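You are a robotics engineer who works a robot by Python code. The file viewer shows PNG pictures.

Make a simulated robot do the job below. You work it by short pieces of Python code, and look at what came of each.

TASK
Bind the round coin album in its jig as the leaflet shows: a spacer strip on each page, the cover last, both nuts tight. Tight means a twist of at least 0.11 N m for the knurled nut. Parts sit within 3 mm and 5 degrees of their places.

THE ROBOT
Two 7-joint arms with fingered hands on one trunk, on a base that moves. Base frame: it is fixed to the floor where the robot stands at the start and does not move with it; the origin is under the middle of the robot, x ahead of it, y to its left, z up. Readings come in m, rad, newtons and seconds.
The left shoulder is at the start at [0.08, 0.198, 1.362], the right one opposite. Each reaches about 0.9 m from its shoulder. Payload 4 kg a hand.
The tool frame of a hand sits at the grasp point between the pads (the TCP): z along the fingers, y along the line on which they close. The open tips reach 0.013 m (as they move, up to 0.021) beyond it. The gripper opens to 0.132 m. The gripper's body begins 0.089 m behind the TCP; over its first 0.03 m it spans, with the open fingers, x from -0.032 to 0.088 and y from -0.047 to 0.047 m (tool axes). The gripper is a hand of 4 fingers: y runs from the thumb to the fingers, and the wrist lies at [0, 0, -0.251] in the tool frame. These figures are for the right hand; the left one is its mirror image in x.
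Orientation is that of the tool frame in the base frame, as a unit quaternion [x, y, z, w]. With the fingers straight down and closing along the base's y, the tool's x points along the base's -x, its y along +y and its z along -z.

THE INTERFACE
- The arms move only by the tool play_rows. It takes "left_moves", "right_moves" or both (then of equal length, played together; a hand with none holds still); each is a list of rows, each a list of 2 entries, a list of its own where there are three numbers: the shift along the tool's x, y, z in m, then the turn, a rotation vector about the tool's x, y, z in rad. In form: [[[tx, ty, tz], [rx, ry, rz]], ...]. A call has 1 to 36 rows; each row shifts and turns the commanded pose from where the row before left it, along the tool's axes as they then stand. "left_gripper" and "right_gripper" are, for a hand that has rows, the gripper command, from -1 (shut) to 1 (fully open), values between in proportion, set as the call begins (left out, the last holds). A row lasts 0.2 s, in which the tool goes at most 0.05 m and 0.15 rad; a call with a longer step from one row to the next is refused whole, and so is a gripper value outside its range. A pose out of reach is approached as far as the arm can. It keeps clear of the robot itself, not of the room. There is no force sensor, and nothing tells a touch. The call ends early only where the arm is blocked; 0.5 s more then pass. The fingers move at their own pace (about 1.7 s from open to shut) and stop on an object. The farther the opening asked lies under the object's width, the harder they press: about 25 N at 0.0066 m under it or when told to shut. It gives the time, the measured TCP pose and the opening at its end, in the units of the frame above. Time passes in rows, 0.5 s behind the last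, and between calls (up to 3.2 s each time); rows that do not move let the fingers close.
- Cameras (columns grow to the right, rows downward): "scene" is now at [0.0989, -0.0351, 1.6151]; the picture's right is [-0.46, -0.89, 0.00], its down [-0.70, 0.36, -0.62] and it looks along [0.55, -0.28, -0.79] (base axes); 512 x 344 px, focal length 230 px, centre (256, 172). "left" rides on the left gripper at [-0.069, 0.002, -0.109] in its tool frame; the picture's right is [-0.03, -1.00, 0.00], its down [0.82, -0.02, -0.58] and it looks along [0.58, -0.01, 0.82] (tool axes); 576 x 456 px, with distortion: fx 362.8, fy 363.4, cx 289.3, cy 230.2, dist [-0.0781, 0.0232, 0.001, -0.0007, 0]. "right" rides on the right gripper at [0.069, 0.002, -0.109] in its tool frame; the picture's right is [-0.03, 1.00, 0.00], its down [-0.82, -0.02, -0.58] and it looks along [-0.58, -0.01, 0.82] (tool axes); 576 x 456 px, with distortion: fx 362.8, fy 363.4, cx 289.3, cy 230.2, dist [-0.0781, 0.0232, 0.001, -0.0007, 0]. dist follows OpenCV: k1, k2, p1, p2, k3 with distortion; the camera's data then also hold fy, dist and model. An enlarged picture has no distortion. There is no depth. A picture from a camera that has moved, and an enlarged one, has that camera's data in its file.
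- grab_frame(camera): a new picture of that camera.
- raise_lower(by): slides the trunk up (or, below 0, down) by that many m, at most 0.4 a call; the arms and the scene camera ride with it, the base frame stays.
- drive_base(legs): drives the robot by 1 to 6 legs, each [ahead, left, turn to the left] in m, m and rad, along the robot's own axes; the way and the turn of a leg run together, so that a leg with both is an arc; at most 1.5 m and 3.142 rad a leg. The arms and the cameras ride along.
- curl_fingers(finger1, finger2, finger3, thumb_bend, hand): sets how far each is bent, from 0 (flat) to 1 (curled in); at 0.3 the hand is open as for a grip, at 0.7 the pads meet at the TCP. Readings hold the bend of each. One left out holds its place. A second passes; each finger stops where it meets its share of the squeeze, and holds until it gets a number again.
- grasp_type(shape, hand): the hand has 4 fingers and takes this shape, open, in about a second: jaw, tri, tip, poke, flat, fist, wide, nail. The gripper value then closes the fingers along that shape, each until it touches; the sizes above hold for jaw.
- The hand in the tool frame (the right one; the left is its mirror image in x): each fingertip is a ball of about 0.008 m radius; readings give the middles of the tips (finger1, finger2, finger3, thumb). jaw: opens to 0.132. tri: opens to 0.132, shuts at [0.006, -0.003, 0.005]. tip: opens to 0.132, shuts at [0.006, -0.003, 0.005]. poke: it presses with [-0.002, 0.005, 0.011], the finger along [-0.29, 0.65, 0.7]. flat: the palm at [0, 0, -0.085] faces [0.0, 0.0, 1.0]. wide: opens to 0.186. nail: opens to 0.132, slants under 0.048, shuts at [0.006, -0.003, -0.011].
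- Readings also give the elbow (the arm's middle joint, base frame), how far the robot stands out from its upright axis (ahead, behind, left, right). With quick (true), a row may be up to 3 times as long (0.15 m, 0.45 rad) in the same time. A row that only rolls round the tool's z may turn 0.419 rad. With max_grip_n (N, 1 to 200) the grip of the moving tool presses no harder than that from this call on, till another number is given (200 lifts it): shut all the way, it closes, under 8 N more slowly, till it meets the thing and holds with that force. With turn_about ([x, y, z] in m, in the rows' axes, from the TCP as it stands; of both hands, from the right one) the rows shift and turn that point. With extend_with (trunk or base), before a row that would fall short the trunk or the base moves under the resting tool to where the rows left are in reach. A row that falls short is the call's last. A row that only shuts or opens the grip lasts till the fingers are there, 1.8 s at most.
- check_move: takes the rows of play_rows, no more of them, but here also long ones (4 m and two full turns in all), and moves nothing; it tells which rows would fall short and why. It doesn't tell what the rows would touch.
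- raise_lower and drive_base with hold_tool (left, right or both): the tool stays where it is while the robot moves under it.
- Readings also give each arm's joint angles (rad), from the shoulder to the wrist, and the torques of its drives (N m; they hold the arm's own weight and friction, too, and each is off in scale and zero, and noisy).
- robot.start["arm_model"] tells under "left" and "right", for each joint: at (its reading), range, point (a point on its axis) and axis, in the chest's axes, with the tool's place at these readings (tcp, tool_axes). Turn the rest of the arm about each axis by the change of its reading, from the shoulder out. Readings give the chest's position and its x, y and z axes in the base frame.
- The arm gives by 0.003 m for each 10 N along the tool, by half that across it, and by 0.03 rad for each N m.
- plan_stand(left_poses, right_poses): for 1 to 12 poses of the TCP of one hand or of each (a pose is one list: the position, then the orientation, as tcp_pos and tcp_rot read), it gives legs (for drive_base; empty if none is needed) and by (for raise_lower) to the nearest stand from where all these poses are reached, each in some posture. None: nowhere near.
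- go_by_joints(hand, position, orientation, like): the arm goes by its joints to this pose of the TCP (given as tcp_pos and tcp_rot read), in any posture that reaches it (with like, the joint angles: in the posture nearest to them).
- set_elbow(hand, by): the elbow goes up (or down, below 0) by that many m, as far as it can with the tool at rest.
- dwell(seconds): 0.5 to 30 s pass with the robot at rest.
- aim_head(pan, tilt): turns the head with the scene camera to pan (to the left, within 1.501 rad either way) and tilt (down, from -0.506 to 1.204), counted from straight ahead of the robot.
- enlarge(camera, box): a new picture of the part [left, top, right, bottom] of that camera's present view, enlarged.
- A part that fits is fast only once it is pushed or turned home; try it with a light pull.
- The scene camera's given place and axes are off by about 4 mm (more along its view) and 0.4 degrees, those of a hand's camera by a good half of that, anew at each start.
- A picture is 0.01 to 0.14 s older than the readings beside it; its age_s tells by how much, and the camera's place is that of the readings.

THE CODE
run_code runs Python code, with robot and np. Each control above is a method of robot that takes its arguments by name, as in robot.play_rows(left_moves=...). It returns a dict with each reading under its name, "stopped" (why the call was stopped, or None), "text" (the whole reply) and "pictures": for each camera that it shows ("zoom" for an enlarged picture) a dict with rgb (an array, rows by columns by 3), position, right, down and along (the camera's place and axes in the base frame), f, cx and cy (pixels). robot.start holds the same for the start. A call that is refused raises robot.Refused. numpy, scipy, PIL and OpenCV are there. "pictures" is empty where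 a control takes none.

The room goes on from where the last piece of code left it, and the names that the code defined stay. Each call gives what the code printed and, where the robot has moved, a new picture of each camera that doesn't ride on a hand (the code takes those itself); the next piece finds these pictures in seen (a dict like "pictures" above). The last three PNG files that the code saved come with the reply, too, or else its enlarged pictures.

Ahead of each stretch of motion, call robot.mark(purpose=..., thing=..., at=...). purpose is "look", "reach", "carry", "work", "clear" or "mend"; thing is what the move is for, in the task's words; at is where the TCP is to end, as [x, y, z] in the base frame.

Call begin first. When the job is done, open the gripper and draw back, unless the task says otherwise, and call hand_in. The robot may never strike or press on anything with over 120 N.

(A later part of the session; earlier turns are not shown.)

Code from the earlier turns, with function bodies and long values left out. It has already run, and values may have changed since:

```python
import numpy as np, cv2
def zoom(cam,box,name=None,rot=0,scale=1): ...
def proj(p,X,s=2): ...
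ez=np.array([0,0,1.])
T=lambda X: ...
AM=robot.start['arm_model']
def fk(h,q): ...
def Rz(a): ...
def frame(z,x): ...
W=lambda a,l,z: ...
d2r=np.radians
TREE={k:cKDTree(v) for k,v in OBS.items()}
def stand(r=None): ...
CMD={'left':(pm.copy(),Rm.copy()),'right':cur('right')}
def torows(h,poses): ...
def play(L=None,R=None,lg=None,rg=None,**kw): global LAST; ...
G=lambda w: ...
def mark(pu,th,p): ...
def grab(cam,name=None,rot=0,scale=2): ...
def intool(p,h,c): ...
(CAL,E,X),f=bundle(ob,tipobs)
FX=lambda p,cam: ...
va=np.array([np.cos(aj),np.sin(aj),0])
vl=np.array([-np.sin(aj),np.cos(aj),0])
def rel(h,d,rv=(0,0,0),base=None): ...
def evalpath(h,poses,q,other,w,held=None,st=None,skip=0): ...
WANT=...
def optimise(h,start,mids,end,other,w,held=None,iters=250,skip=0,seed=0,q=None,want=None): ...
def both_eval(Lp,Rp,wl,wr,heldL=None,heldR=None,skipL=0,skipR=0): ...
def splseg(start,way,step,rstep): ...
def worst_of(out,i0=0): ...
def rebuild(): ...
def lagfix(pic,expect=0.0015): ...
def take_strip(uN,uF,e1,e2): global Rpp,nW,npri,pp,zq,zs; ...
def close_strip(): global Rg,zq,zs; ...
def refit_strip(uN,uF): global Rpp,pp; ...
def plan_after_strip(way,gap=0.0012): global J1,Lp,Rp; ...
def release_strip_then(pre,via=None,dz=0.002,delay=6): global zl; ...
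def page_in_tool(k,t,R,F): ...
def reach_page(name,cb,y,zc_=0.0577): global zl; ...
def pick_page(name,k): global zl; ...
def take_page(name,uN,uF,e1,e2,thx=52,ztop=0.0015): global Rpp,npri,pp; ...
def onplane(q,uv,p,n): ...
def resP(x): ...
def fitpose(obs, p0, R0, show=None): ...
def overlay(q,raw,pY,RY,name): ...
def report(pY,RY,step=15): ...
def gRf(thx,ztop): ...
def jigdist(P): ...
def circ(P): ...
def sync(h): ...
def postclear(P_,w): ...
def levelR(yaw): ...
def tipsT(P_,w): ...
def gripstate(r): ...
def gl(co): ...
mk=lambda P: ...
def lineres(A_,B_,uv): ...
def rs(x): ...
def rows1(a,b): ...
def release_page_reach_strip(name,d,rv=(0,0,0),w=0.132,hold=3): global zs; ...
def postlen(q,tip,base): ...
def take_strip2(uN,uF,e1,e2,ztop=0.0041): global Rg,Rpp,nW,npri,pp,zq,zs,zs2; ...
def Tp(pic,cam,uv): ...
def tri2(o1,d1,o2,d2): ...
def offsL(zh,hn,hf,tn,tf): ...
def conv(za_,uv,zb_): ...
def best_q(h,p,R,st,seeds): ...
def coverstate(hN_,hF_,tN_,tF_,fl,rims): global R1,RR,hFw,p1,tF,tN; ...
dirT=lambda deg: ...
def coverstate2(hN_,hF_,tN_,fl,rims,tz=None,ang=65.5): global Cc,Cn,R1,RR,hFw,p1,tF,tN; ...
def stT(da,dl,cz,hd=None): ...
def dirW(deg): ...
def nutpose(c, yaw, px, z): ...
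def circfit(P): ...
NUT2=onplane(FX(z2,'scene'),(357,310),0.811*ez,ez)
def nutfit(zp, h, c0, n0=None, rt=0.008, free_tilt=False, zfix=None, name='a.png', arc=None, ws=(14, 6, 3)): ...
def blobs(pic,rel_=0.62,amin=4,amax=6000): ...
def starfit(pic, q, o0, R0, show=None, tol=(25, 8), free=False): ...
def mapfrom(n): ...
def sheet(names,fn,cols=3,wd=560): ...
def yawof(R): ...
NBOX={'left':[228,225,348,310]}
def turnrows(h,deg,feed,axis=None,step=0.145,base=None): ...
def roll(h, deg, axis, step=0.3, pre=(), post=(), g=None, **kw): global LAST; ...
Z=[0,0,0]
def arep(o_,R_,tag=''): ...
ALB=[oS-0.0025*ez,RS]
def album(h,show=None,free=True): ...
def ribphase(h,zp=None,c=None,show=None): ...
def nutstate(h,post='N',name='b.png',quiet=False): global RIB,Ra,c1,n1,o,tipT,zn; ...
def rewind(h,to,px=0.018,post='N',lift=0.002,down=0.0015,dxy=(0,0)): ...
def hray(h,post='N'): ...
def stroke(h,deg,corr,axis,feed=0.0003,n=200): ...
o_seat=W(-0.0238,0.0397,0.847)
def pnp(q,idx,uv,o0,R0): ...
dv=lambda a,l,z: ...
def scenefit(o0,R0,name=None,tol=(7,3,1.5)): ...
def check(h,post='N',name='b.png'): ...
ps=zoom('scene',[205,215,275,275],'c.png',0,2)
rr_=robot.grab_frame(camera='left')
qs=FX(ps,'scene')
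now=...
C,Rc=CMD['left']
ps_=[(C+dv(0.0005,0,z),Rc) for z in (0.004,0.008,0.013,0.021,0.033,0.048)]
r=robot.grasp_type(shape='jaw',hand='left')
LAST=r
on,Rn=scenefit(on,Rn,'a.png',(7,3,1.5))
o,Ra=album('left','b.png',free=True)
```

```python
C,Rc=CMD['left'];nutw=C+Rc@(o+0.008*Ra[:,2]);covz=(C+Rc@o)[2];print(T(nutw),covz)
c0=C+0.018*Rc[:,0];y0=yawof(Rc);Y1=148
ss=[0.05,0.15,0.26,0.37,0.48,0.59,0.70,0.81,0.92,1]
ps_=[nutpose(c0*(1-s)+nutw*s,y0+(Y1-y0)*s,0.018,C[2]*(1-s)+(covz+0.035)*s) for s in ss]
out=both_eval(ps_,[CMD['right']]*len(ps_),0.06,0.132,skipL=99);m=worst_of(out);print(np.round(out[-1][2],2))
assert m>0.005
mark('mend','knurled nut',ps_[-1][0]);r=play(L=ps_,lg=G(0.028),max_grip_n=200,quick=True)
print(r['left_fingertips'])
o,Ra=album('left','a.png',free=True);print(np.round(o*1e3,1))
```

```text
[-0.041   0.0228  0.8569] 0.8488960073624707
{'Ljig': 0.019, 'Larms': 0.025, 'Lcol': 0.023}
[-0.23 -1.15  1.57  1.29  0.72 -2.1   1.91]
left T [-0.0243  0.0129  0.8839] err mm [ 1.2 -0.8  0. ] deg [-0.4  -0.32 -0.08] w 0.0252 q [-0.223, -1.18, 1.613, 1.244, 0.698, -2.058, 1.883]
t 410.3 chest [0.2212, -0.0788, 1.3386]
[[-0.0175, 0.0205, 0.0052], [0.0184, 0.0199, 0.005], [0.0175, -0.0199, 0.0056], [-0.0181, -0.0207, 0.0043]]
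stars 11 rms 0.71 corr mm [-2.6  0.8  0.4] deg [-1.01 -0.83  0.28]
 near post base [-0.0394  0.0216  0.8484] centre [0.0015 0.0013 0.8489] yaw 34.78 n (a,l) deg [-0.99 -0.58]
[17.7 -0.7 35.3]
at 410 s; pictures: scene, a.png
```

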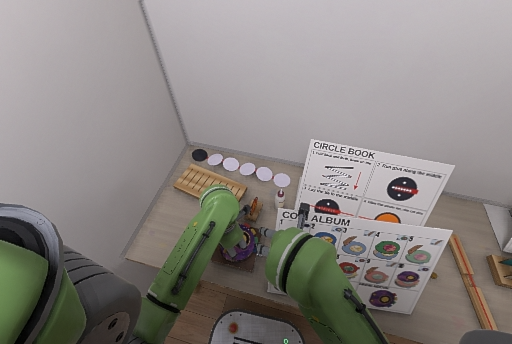

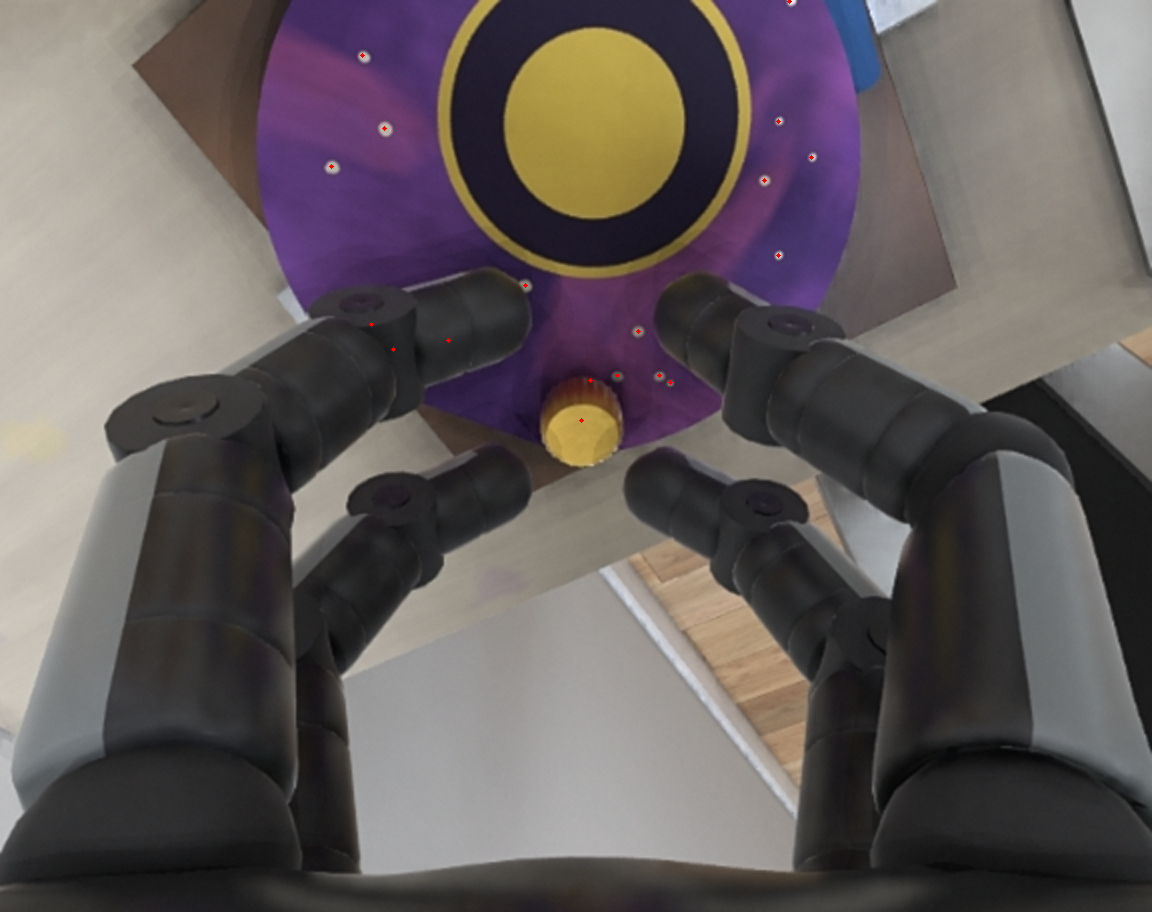

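```python
def nbox(h,p):
    q=intool(grab(h),h,CAL[h]);uv=proj(q,np.array([p],float),1)[0];return [int(uv[0]-55),int(uv[1]-42),int(uv[0]+55),int(uv[1]+42)]
NBOX_nail=dict(NBOX);NBOX['left']=nbox('left',[0.018,0,0.007]);print(NBOX)
d=np.array([o[0]-0.018,o[1],o[2]-0.014])
ps_=[rel('left',d*[1,1,s]) for s in (0.35,0.65,0.87,1)]
mark('mend','knurled nut',ps_[-1][0]);r=play(L=ps_)
check('left');grab('left','a.png',0,2);
```

```text
{'left': [233, 196, 343, 280]}
left T [-0.0246  0.0117  0.8635] err mm [ 0.9 -1.1  0.9] deg [-0.2  -0.16 -0.18] w 0.0272 q [-0.23, -1.14, 1.559, 1.216, 0.661, -1.995, 1.852]
t 411.5 chest [0.221, -0.0787, 1.3387]
stars 14 rms 0.98 corr mm [ 0.8 -0.   0.1] deg [0.15 0.03 0.15]
 near post base [-0.0401  0.022   0.8483] centre [0.0009 0.0018 0.8487] yaw 34.93 n (a,l) deg [-0.88 -0.68]
stars 14 rms 0.95 corr mm [-0.1  0.1 -0. ] deg [ 0.01  0.01 -0.01]
 near post base [-0.0399  0.022   0.8483] centre [0.001  0.0018 0.8487] yaw 34.92 n (a,l) deg [-0.87 -0.68]
top [18.86  0.27  2.39] r 8.0 tilt deg [-0.  0.] inl 0.92
nut top in album mm [-0.16  0.35 12.73] post in tool [18.46  0.51 15.11] ribs tool (13.7, 0.085) ribs album 5.8 tq7 0.23
height by ray 13.21 miss [ 0.    0.01 -0.  ]
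tips [[-0.018, 0.0225, 0.0049], [0.0182, 0.022, 0.0051], [0.0175, -0.0228, 0.0054], [-0.0182, -0.0217, 0.0048]] tq [-0.59, 0.11, 7.4, 5.93, 0.28, 0.12, 0.23]
at 412 s; pictures: scene, b.png, a.png
```

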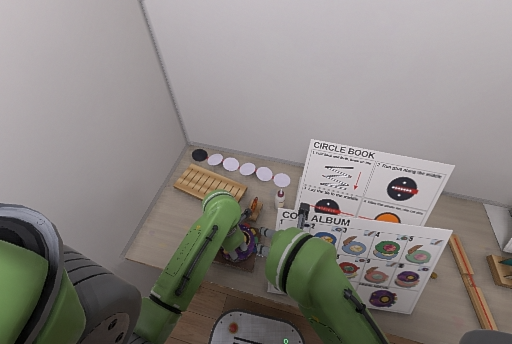

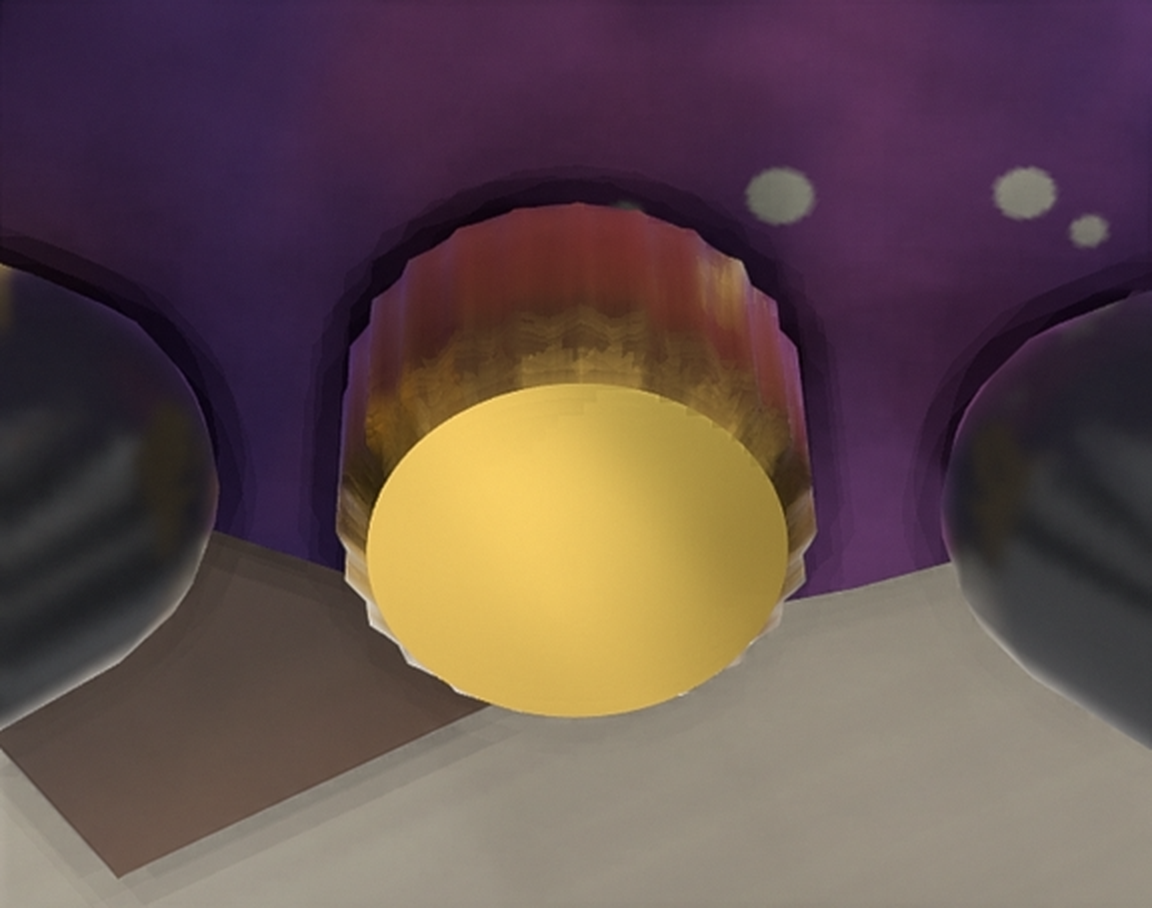

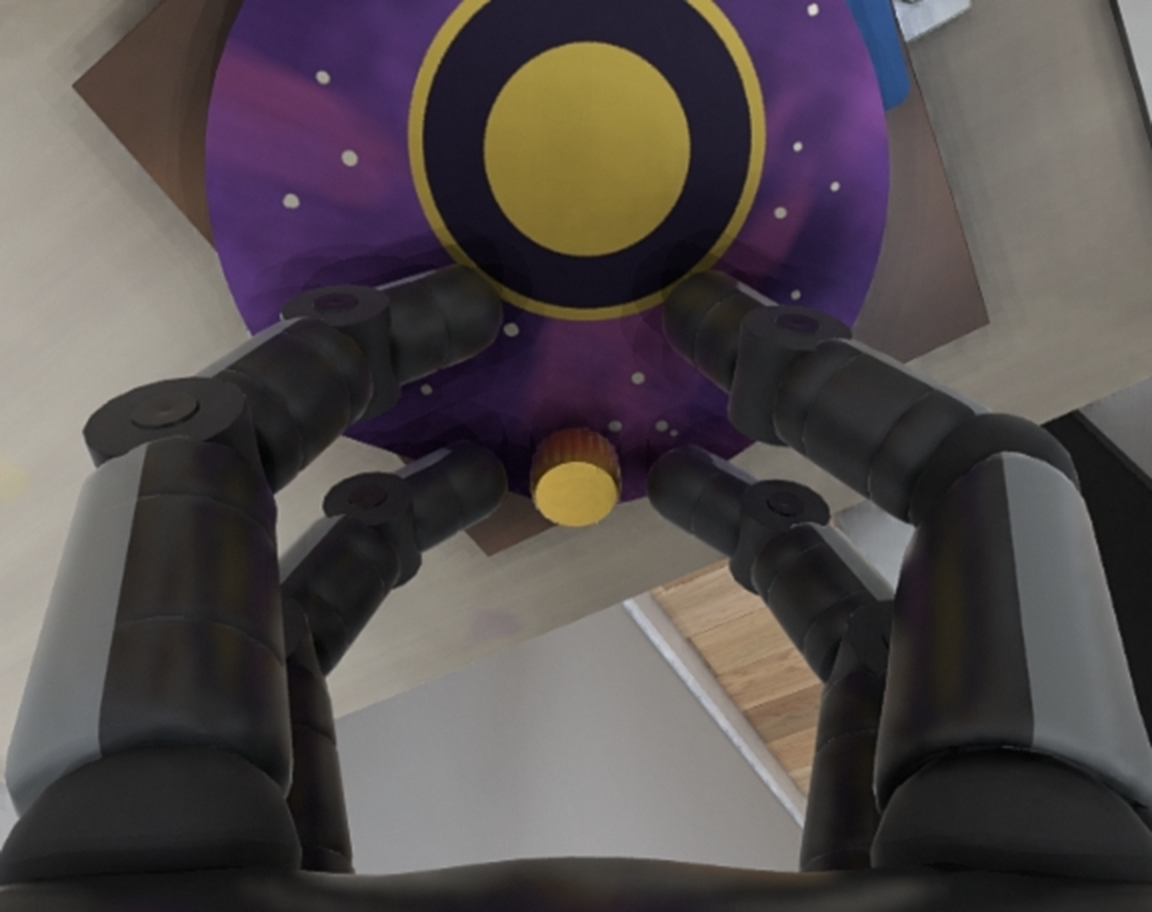

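```python
p=rel('left',[0.0005,0.0004,0.0012]);mark('mend','coin album',p[0]);play(L=[p])
C,Rc=CMD['left'];c0=C+0.018*Rc[:,0];y0=yawof(Rc);t0=T(c0);print(t0)
a0=np.arctan2(t0[1],t0[0]);r0=np.hypot(*t0[:2]);a1=np.arctan2(0.0402,-0.0222);r1=np.hypot(0.0402,0.0222)
ps_=[CMD['left']]*4
for s in (0.06,0.18,0.32,0.46,0.6,0.74,0.86,0.95,1):
    a=a0+(a1-a0)*s;rr0=r0+(r1-r0)*s;ps_.append(nutpose(W(rr0*np.cos(a),rr0*np.sin(a),0),y0-34.7*s,0.018,C[2]))
ps_+=[(ps_[-1][0]-0.0012*k*ez,ps_[-1][1]) for k in (1,2)]
mark('mend','coin album',ps_[-1][0]);r=play(L=ps_,lg=-1,max_grip_n=8)
ALB[:]=[W(-0.022,0.040,0.847),frame(ez,dirW(0.5))]
check('left');grab('left','a.png',0,2);on,Rn=scenefit(W(-0.0248,0.0401,0.853),frame(ez,dirW(0.5)),'c.png');
```

```text
left T [-0.0256  0.0127  0.8635] err mm [ 0.3 -0.6  2.1] deg [-0.25 -0.26 -0.29] w 0.0274 q [-0.229, -1.14, 1.557, 1.216, 0.66, -1.995, 1.848]
t 413.2 chest [0.2209, -0.0787, 1.3387]
[-0.0413  0.0227  0.8614]
left T [-0.013   0.0236  0.8638] err mm [ 2.  -0.8  4.8] deg [-0.56 -0.1  -0.41] w 0.0 q [-0.18, -1.051, 1.489, 1.236, 0.696, -2.051, 1.22]
t 417.5 chest [0.2207, -0.0786, 1.3403]
stars 0 rms None corr mm [0. 0. 0.] deg [0. 0. 0.]
 near post base [-0.022  0.04   0.847] centre [0.0003 0.0002 0.847 ] yaw 0.5 n (a,l) deg [ 0. -0.]
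stars 0 rms None corr mm [0. 0. 0.] deg [0. 0. 0.]
 near post base [-0.022  0.04   0.847] centre [0.0003 0.0002 0.847 ] yaw 0.5 n (a,l) deg [ 0. -0.]
top [21.8  -2.27  7.87] r 8.0 tilt deg [ 0. -0.] inl 0.11
nut top in album mm [-1.47  2.73  8.71] post in tool [18.8  -1.96 16.61] ribs tool (8.6, 0.05) ribs album 1.2 tq7 0.13
height by ray 12.83 miss [-0.01 -0.17 -0.  ]
tips [[-0.0187, 0.0073, 0.005], [0.0189, 0.0095, 0.0063], [0.0183, -0.0066, 0.0046], [-0.0189, -0.0072, 0.007]] tq [0.48, -1.9, 4.3, 3.38, -0.76, -0.61, 0.13]
stars 2 rms 0.2 corr mm [-5.7 -3.   4.2] deg [-0.14 -1.    0.96]
scene near post base [-0.0293  0.0354  0.8572] centre [-0.0062 -0.004   0.8577] yaw 1.46 n (a,l) deg [-1.    0.13]
at 418 s; pictures: scene, b.png, a.png, c.png
```

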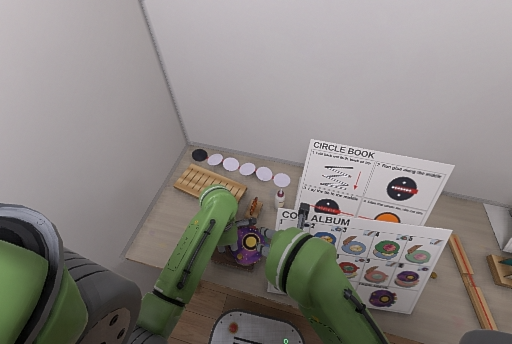

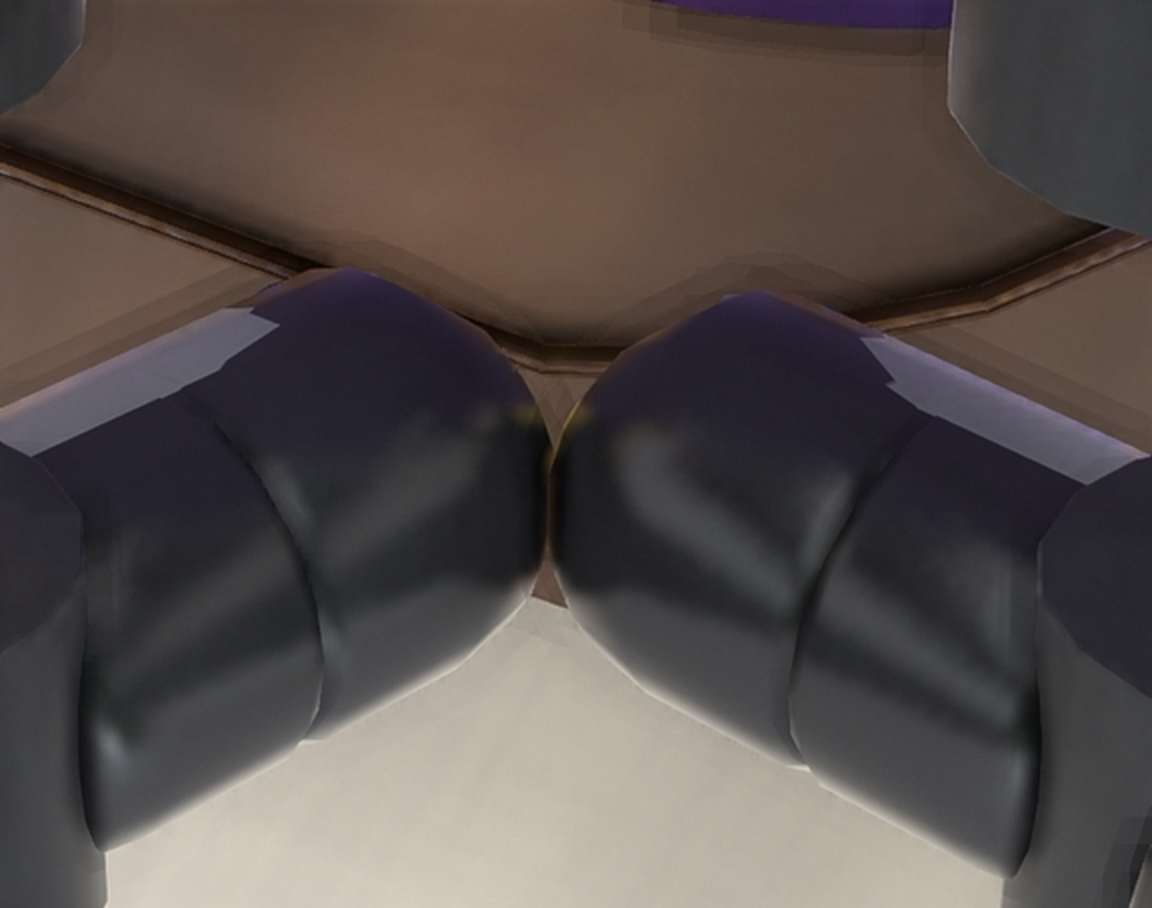

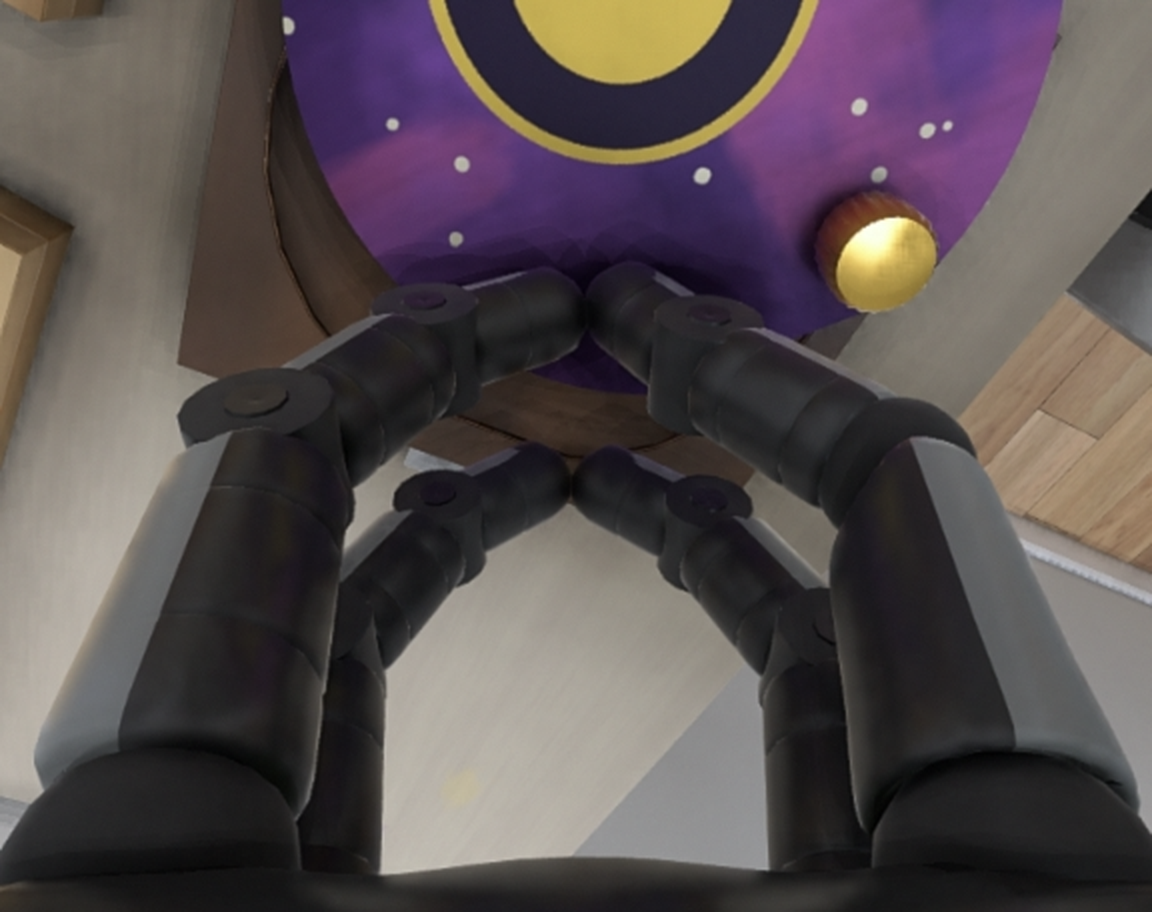

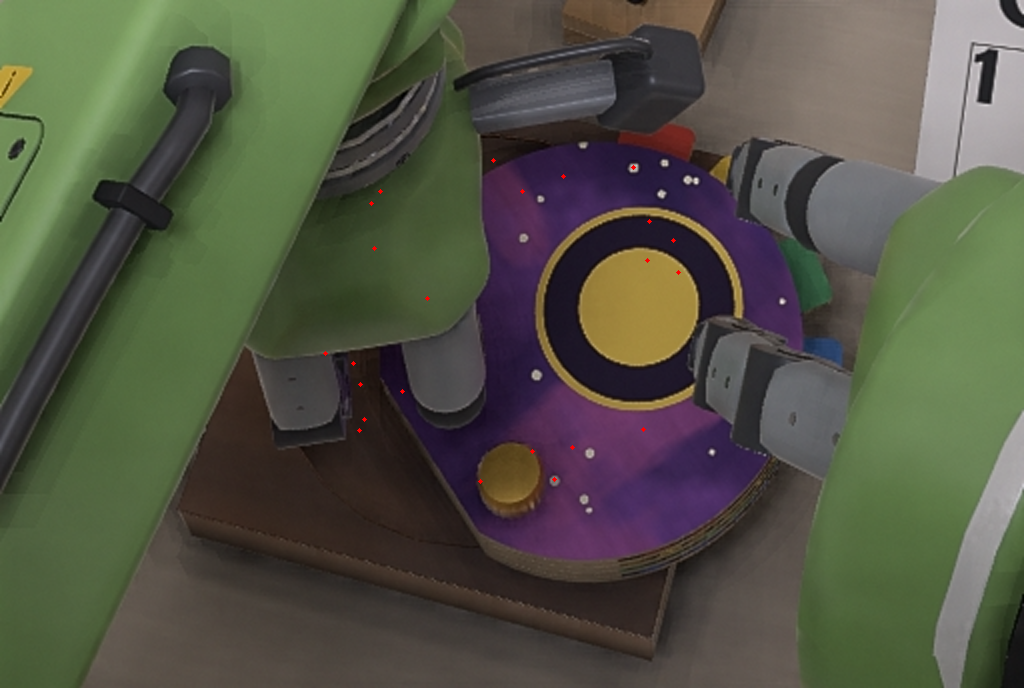

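```python
ps=zoom('scene',[205,215,295,290],'c.png',0,2)
qs=FX(zoom('scene',[205,215,275,275]),'scene')
now=np.array([(523,238),(541,199),(583,145),(633,167),(665,162),(661,194),(696,181),(782,301),(712,452),(536,375),(590,453)],float)
on,Rn=pnp(qs,[6,10,11,12,15,14,17,20,13,5,9],now,o_seat,frame(ez,dirW(40)));arep(on,Rn,'now')
on,Rn=scenefit(on,Rn,'a.png',(3,1.5))
ALB[:]=[on+ dv(0.002,0,-0.0075),Rn]
o,Ra=album('left',free=True);o,Ra=album('left','b.png',free=True);print(np.round(o*1e3,1),np.round((o+0.044*Ra[:,0])*1e3,1));print(np.round(Ra,3))
for nm,pt in [('near corner',[-0.008,0.0125,-0.024]),('far corner',[0.052,0.0125,-0.024]),('near',[-0.039,-0.04,-0.024]),('far',[0.083,-0.04,-0.024]),('right',[0.022,-0.101,-0.024]),('centre',[0.022,-0.04,-0.024])]:print(nm,T(ALB[0]+ALB[1]@pt))
```

```text
rms 1.2
now near post base [-0.051  -0.0247  0.8593] centre [-0.0064 -0.0348  0.8588] yaw 48.41 n (a,l) deg [1.3  2.89]
stars 13 rms 0.09 corr mm [ 0.4  0.1 -0.9] deg [ 0.04 -0.13  0.02]
scene near post base [-0.0506 -0.0245  0.8584] centre [-0.0061 -0.0346  0.8579] yaw 48.43 n (a,l) deg [1.24 2.77]
stars 9 rms 0.23 corr mm [0.  1.7 1.3] deg [-0.8  -0.69  0.29]
 near post base [-0.047  -0.0238  0.8496] centre [-0.0024 -0.0336  0.8499] yaw 48.74 n (a,l) deg [0.18 2.78]
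stars 9 rms 0.22 corr mm [ 0. -0.  0.] deg [-0.06 -0.01 -0.  ]
 near post base [-0.047  -0.0238  0.8495] centre [-0.0024 -0.0336  0.8499] yaw 48.73 n (a,l) deg [0.14 2.81]
[-30.3 -49.8  14.5] [-11.1 -10.2  16. ]
[[ 0.436  0.899  0.034]
 [ 0.899 -0.437  0.022]
 [ 0.035  0.021 -0.999]]
near corner [-0.0617 -0.0228  0.8255]
far corner [-0.0222  0.0223  0.8232]
near [-0.0427 -0.0806  0.8283]
far [0.0377 0.011  0.8236]
right [ 0.0434 -0.075   0.8278]
centre [-0.0025 -0.0348  0.826 ]
at 418 s; pictures: c.png, a.png, b.png
```

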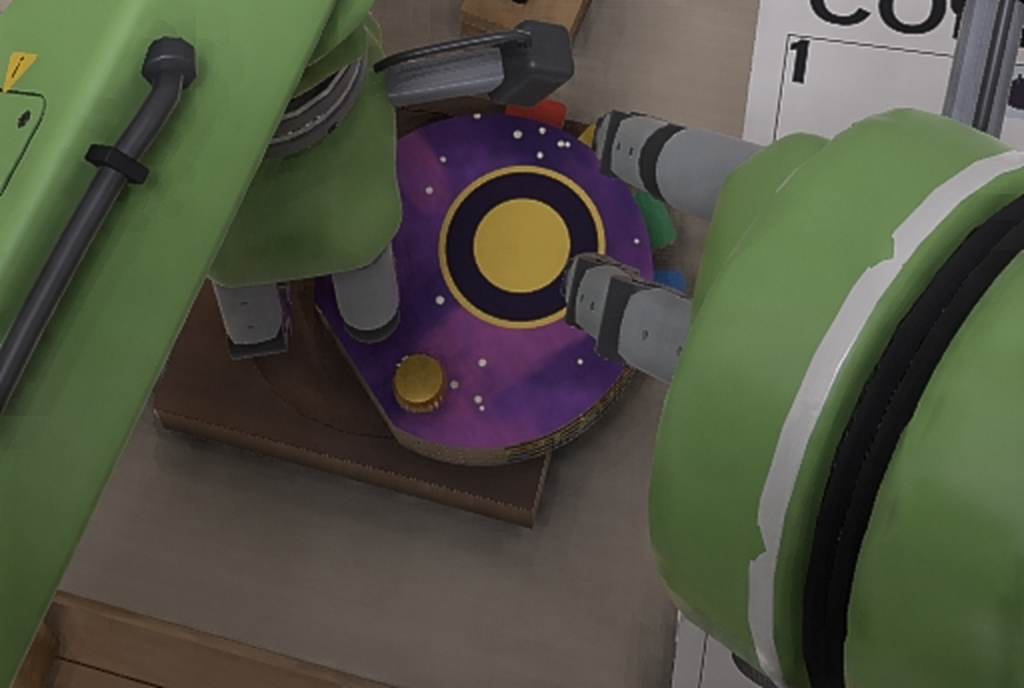

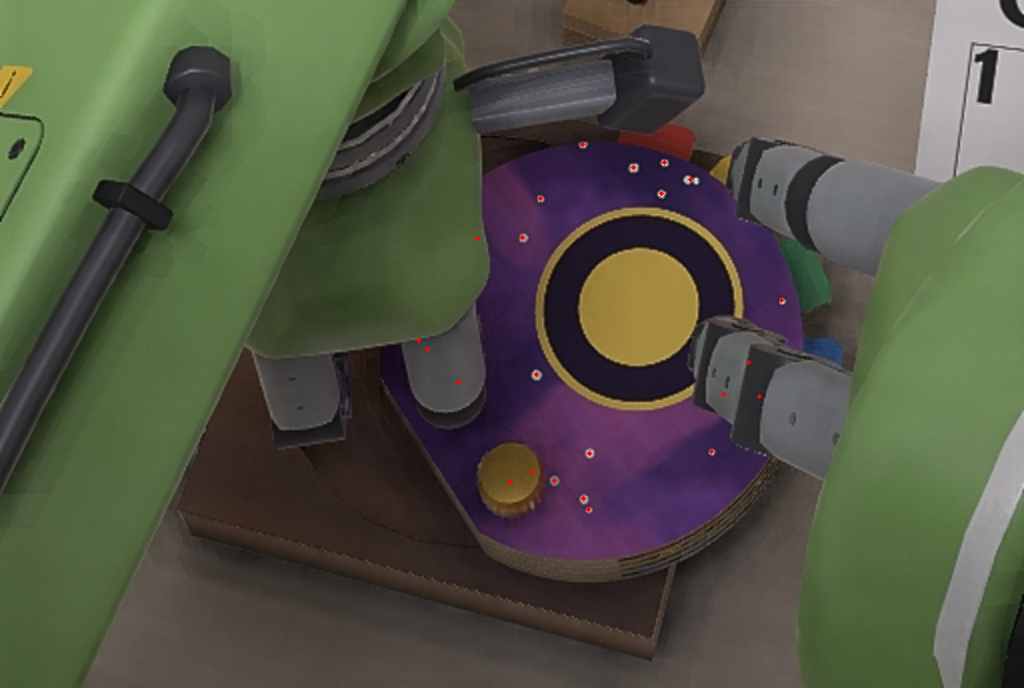

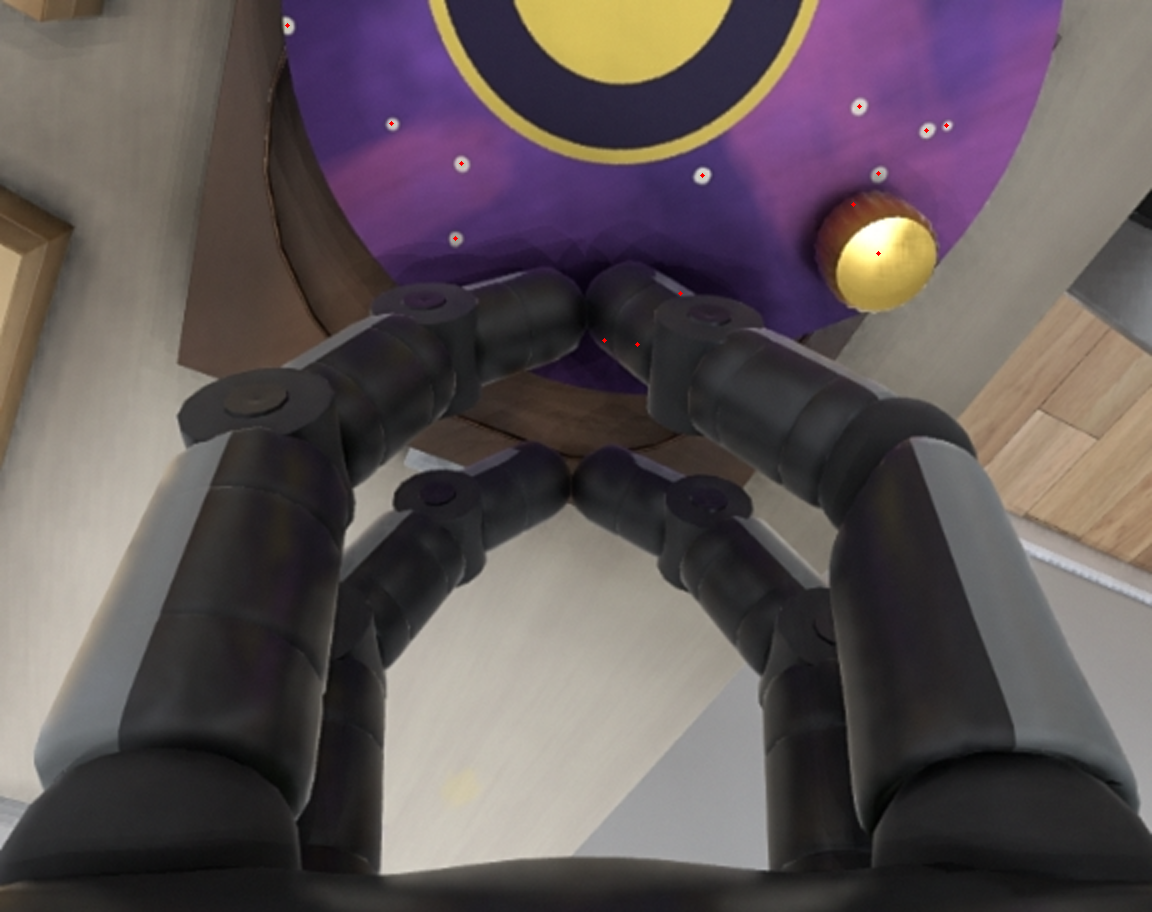

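```python
for k,t in TREE.items():
    D=np.array([T(p) for p in t.data[::max(1,len(t.data)//400)]]);print(k,len(t.data),D.min(0),D.max(0))
print(WANT,T(np.array(LAST['chest position'])))
for nm in ['tl','bl','br']:print(nm,T(globals()[nm]))
```

```text
leaf 2014 [-0.1112 -0.5477  0.8   ] [ 0.0871 -0.1124  1.0595]
wall 5551 [-0.9   0.36  0.7 ] [0.45 0.36 1.6 ]
table 5014 [-0.125 -0.934  0.8  ] [0.425 0.366 0.8  ]
jig 348 [-0.07  -0.07   0.825] [0.07  0.07  0.853]
coin 64 [ 0.1    -0.0393  0.82  ] [ 0.1587 -0.027   0.882 ]
bottle 56 [ 0.165 -0.12   0.8  ] [ 0.165 -0.09   0.91 ]
rack 578 [0.1058 0.0313 0.8247] [0.2862 0.3199 0.8247]
book 360 [ 0.2856 -0.053   0.8015] [0.3685 0.1685 0.8145]
leaf2 936 [ 0.2    -0.5377  0.8   ] [ 0.35 -0.12  1.06]
{'pages': 0.012, 'hpages': 0.016, 'arms': 0.03, 'col': 0.018, 'leaf': 0.03, 'wall': 0.03, 'jig': 0.02, 'hjig': 0.02, 'table': 0.02, 'htable': 0.02, 'hleaf': 0.03, 'hwall': 0.03, 'coin': 0.02, 'hcoin': 0.02, 'sing': 0.035, 'q6': 0.015, 'ik': 0, 'hrack': 0.015, 'rack': 0.005} [-0.3476 -0.1417  1.3403]
tl [ 0.0414 -0.1115  1.0595]
bl [-0.1112 -0.1282  0.8   ]
br [-0.0646 -0.5495  0.8   ]
at 418 s; pictures: none, as the robot has not moved
```

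```python
p2=zoom('scene',[400,215,512,320],'a.png',0,2)
p3=zoom('scene',[418,262,448,286],'b.png',0,2)
q2=FX(p2,'scene');print(T(NUT2),proj(q2,np.r_[NUT2[:2],0.811]),proj(FX(p3,'scene'),np.r_[NUT2[:2],0.811]))
```

```text
[ 0.0623 -0.6317  0.811 ] [[516.384  393.1847]] [[554.4083 371.5385]]
at 418 s; pictures: a.png, b.png
```

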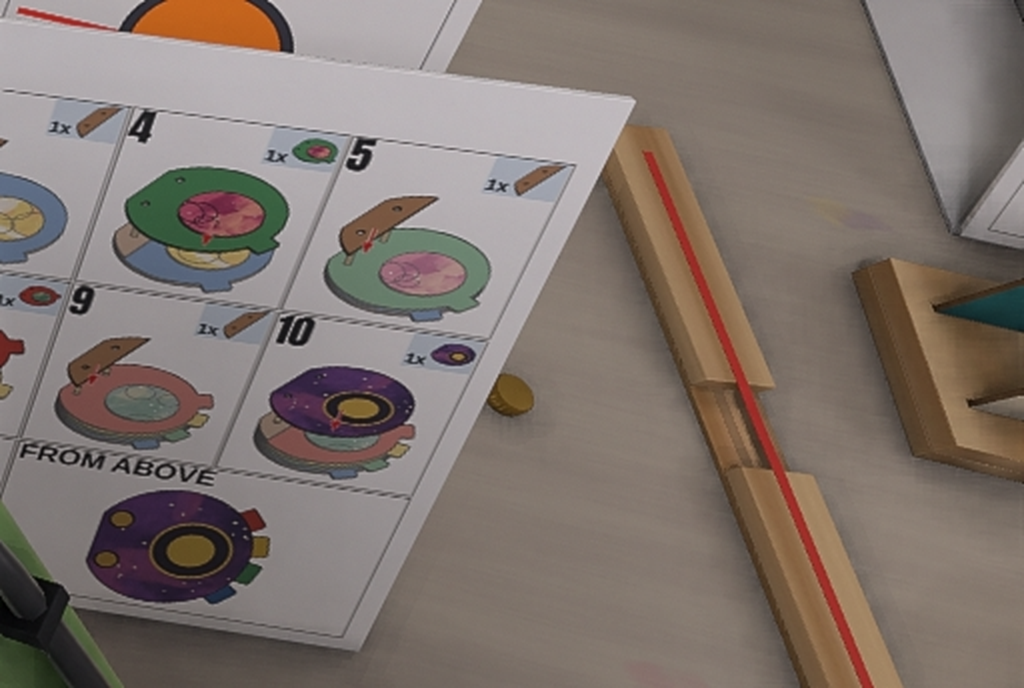

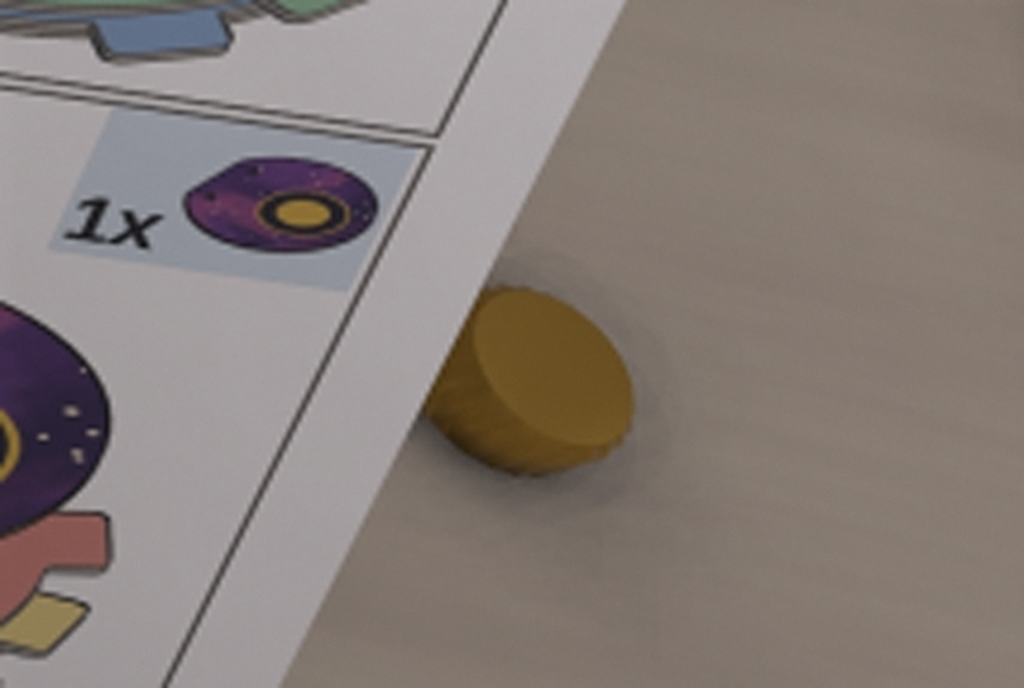

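```python
C,Rc=CMD['left']
ps_=[(C+dv(0.001,0,z),Rc) for z in (0.004,0.008,0.013,0.02,0.028,0.034)]
mark('mend','coin album',ps_[-1][0]);r=play(L=ps_)
mark('mend','knurled nut',ps_[-1][0]);r=robot.grasp_type(shape='nail',hand='left')
mark('reach','knurled nut',CMD['right'][0]);r=robot.grasp_type(shape='nail',hand='right');LAST=r;print(r['left_fingertips'],r['right_fingertips'],r['time'])
on,Rn=scenefit(on,frame(ez,dirW(48.5)),'a.png',(7,3,1.5))
ALB[:]=[on+ dv(0.002,0,-0.0075),Rn]
o,Ra=album('left',free=True);o,Ra=album('left','b.png',free=True);print(np.round(o*1e3,1))
```

```text
left T [-0.0135  0.0233  0.892 ] err mm [ 0.4 -0.5 -1. ] deg [-0.25  0.07 -0.49] w 0.0 q [-0.18, -1.101, 1.58, 1.25, 0.745, -2.145, 1.276]
t 419.2 chest [0.2197, -0.0775, 1.3381]
[[-0.018, 0.0741, 0.0045], [0.0183, 0.0737, 0.0052], [0.0192, -0.0742, 0.0065], [-0.0186, -0.0745, 0.0059]] [[0.0188, 0.0743, 0.0052], [-0.0182, 0.0737, 0.0052], [-0.0177, -0.0738, 0.0045], [0.019, -0.0738, 0.0058]] 421.0
stars 14 rms 0.12 corr mm [-0.7 -0.4 -1.3] deg [0.46 0.78 0.47]
scene near post base [-0.0511 -0.0251  0.8571] centre [-0.0065 -0.0348  0.8565] yaw 48.97 n (a,l) deg [0.86 0.28]
stars 11 rms 0.24 corr mm [-0.7  0.4  0.6] deg [-0.42 -0.79  0.24]
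 near post base [-0.0485 -0.0256  0.8491] centre [-0.0038 -0.0351  0.849 ] yaw 49.2 n (a,l) deg [ 0.02 -0.04]
stars 11 rms 0.23 corr mm [ 0.  -0.   0.1] deg [-0.03 -0.08 -0.01]
 near post base [-0.0485 -0.0256  0.849 ] centre [-0.0038 -0.0351  0.849 ] yaw 49.19 n (a,l) deg [-0.05 -0.08]
[-31.4 -51.4  43. ]
at 421 s; pictures: scene, a.png, b.png
```

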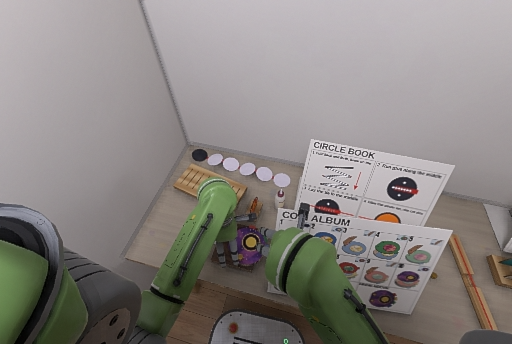

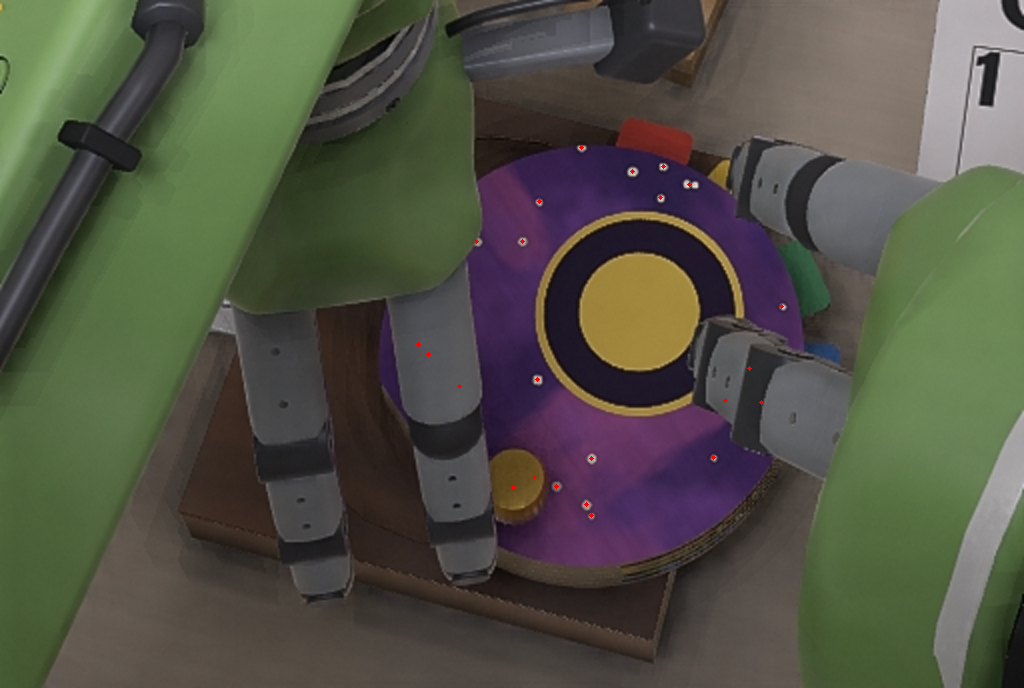

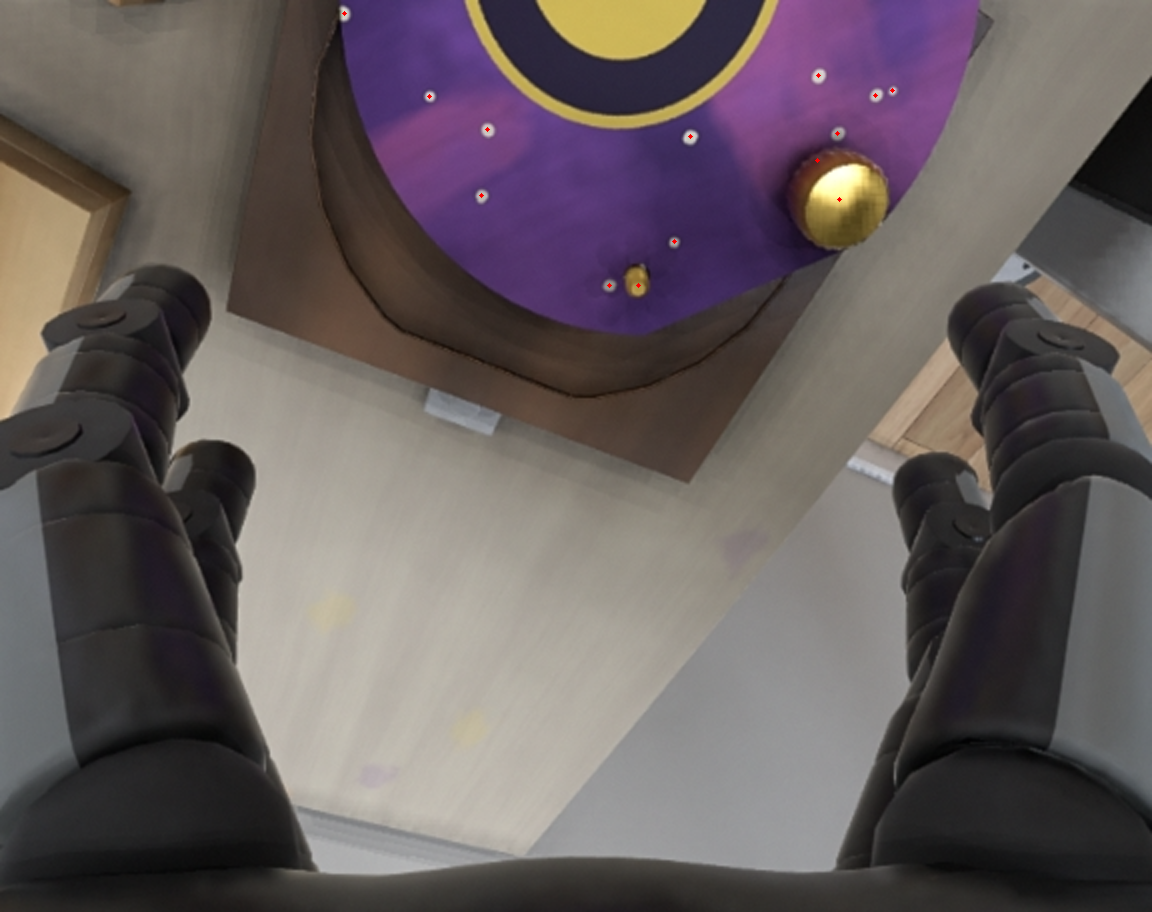

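```python
pl=grab('left');ql=FX(pl,'left')
for uv in [(316,130),(319,190),(345,262),(402,328),(490,362),(577,396),(640,388),(715,356),(783,281),(228,312),(690,482)]:print(uv,T(onplane(ql,uv,np.array([0,0,0.8252]),ez)))
C,Rc=CMD['left'];nutw=C+Rc@(o+0.008*Ra[:,2]);covz=(C+Rc@o)[2];print(T(nutw),covz)
endR=nutpose(NUT2,-90,-0.018,0.845)
s0=CMD['right'];print(T(s0[0]),yawof(s0[1]))
def tiltpose(p,yaw,tilt_a,tilt_l):   # fingers lean toward +a / +l by these angles
    z=-ez+np.tan(d2r(tilt_a))*va+np.tan(d2r(tilt_l))*vl;return p,frame(z,dirW(yaw))
mids=[tiltpose(W(-0.075,-0.33,1.04),-30,18,0),tiltpose(W(-0.06,-0.55,0.99),-60,10,-5),tiltpose(W(0.02,-0.655,0.91),-82,3,0)]
mids=optimise('right',s0,mids,endR,None,0.05,iters=200)
for m in mids:print(T(m[0]),round(yawof(m[1])))
```

```text
(316, 130) [0.059  0.0141 0.8252]
(319, 190) [0.0551 0.0274 0.8252]
(345, 262) [0.0446 0.0427 0.8252]
(402, 328) [0.0258 0.0545 0.8252]
(490, 362) [0.0005 0.0544 0.8252]
(577, 396) [-0.0258  0.0544  0.8252]
(640, 388) [-0.041   0.0448  0.8252]
(715, 356) [-0.0553  0.0272  0.8252]
(783, 281) [-0.0606  0.001   0.8252]
(228, 312) [0.0704 0.0689 0.8252]
(690, 482) [-0.0701  0.0679  0.8252]
[-0.0489 -0.0255  0.858 ] 0.8499826279468559
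[-0.0469 -0.1594  1.0564] 0.2404646435783874
199 cost 0.0771 rows 15.2 {'leaf': 0.03, 'table': 0.032, 'col': -0.05, 'q6': np.float64(0.035)}
[-0.0443 -0.3185  1.0291] -27
[-0.0395 -0.5238  0.9949] -56
[ 0.0188 -0.6489  0.9029] -81
at 421 s; pictures: none, as the robot has not moved
```

```python
Rp=splseg(s0,mids+[endR],0.045,0.14);print(len(Rp))
c=robot.check_move(right_moves=torows('right',Rp));print(c['text'][:700])
st=stand();q=np.array(LAST['right_joint angles'])
for p,R in Rp:
    wv,q=evalpath('right',[(p,R)],q,None,0.05);print(T(p),np.round(q,2),{k:round(float(v),3) for k,v in wv.items() if v<0.05},np.round(fk('right',q)[2][3],3))
print(AM['right']['range'])
```

```text
14
right hand would fall short: row 5, 6, 7, 8, 9, 10, 11, 12 (row 5: the arm would meet the robot's body; short by 0.022 m and 0.052 rad; another posture of the arm reaches the last pose; with extend_with the robot looks for a place from which the rows are in reach)
right fingertips at the last pose, as now bent (base frame): [[0.367, -0.685, 0.84], [0.379, -0.651, 0.84], [0.519, -0.7, 0.84], [0.507, -0.735, 0.839]]
[-0.0455 -0.2033  1.048 ] [-0.81 -1.15  1.38  2.03  1.73  2.62 -1.84] {'q6': 0.037} [ 0.024 -0.255 -0.224]
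[-0.0445 -0.2473  1.0399] [-0.59 -1.15  1.27  2.15  1.81  2.63 -1.9 ] {'leaf': 0.047, 'col': 0.045, 'q6': 0.035} [-0.003 -0.251 -0.231]
[-0.0441 -0.2914  1.0328] [-0.32 -1.15  1.19  2.22  1.91  2.61 -1.98] {'leaf': 0.044, 'col': 0.034, 'q6': 0.037} [-0.026 -0.232 -0.234]
[-0.0446 -0.3358  1.0271] [-0.05 -1.15  1.14  2.26  2.    2.57 -2.06] {'leaf': 0.044, 'col': 0.017, 'q6': 0.043} [-0.039 -0.204 -0.237]
[-0.0458 -0.3802  1.0223] [ 0.2  -1.12  1.09  2.28  2.09  2.52 -2.14] {'leaf': 0.046, 'col': -0.018} [-0.038 -0.174 -0.243]
[-0.0465 -0.4246  1.017 ] [ 0.44 -1.06  1.06  2.26  2.17  2.47 -2.21] {'leaf': 0.047, 'col': -0.05} [-0.023 -0.15  -0.25 ]
[-0.0453 -0.4687  1.0096] [ 0.64 -0.99  1.06  2.18  2.23  2.45 -2.27] {'leaf': 0.046, 'col': -0.05} [ 0.005 -0.142 -0.256]
[-0.0412 -0.5118  0.9987] [ 0.79 -0.9   1.12  2.02  2.25  2.48 -2.32] {'leaf': 0.041, 'col': -0.05} [ 0.037 -0.155 -0.261]
[-0.0338 -0.5531  0.9838] [ 0.89 -0.77  1.19  1.77  2.22  2.54 -2.34] {'leaf': 0.031, 'col': -0.045, 'q6': 0.048} [ 0.069 -0.185 -0.259]
[-0.0235 -0.5887  0.966 ] [ 0.94 -0.6   1.22  1.51  2.18  2.6  -2.33] {'leaf': 0.026, 'col': -0.028, 'q6': 0.039} [ 0.097 -0.222 -0.254]
[-0.01   -0.619   0.9445] [ 0.96 -0.41  1.17  1.28  2.17  2.62 -2.27] {'leaf': 0.041, 'col': -0.009, 'q6': 0.036} [ 0.122 -0.259 -0.251]
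[ 0.0097 -0.6433  0.9156] [ 0.95 -0.19  1.01  1.13  2.19  2.58 -2.12] {'col': 0.021, 'q6': 0.042} [ 0.146 -0.292 -0.253]
[ 0.0353 -0.6524  0.8805] [ 0.9  -0.03  0.78  1.12  2.26  2.44 -1.87] {'col': 0.046} [ 0.164 -0.304 -0.265]
[ 0.0623 -0.6497  0.845 ] [ 0.82  0.07  0.6   1.13  2.33  2.26 -1.59] {'table': 0.032} [ 0.178 -0.303 -0.276]
[[-1.8675, 1.8675], [-1.15192, 2.16421], [-0.45379, 1.65806], [0.03491, 2.56563], [-2.86234, 2.86234], [-2.86234, 2.86234], [-3.00197, 3.00197]]
at 421 s; pictures: scene
```

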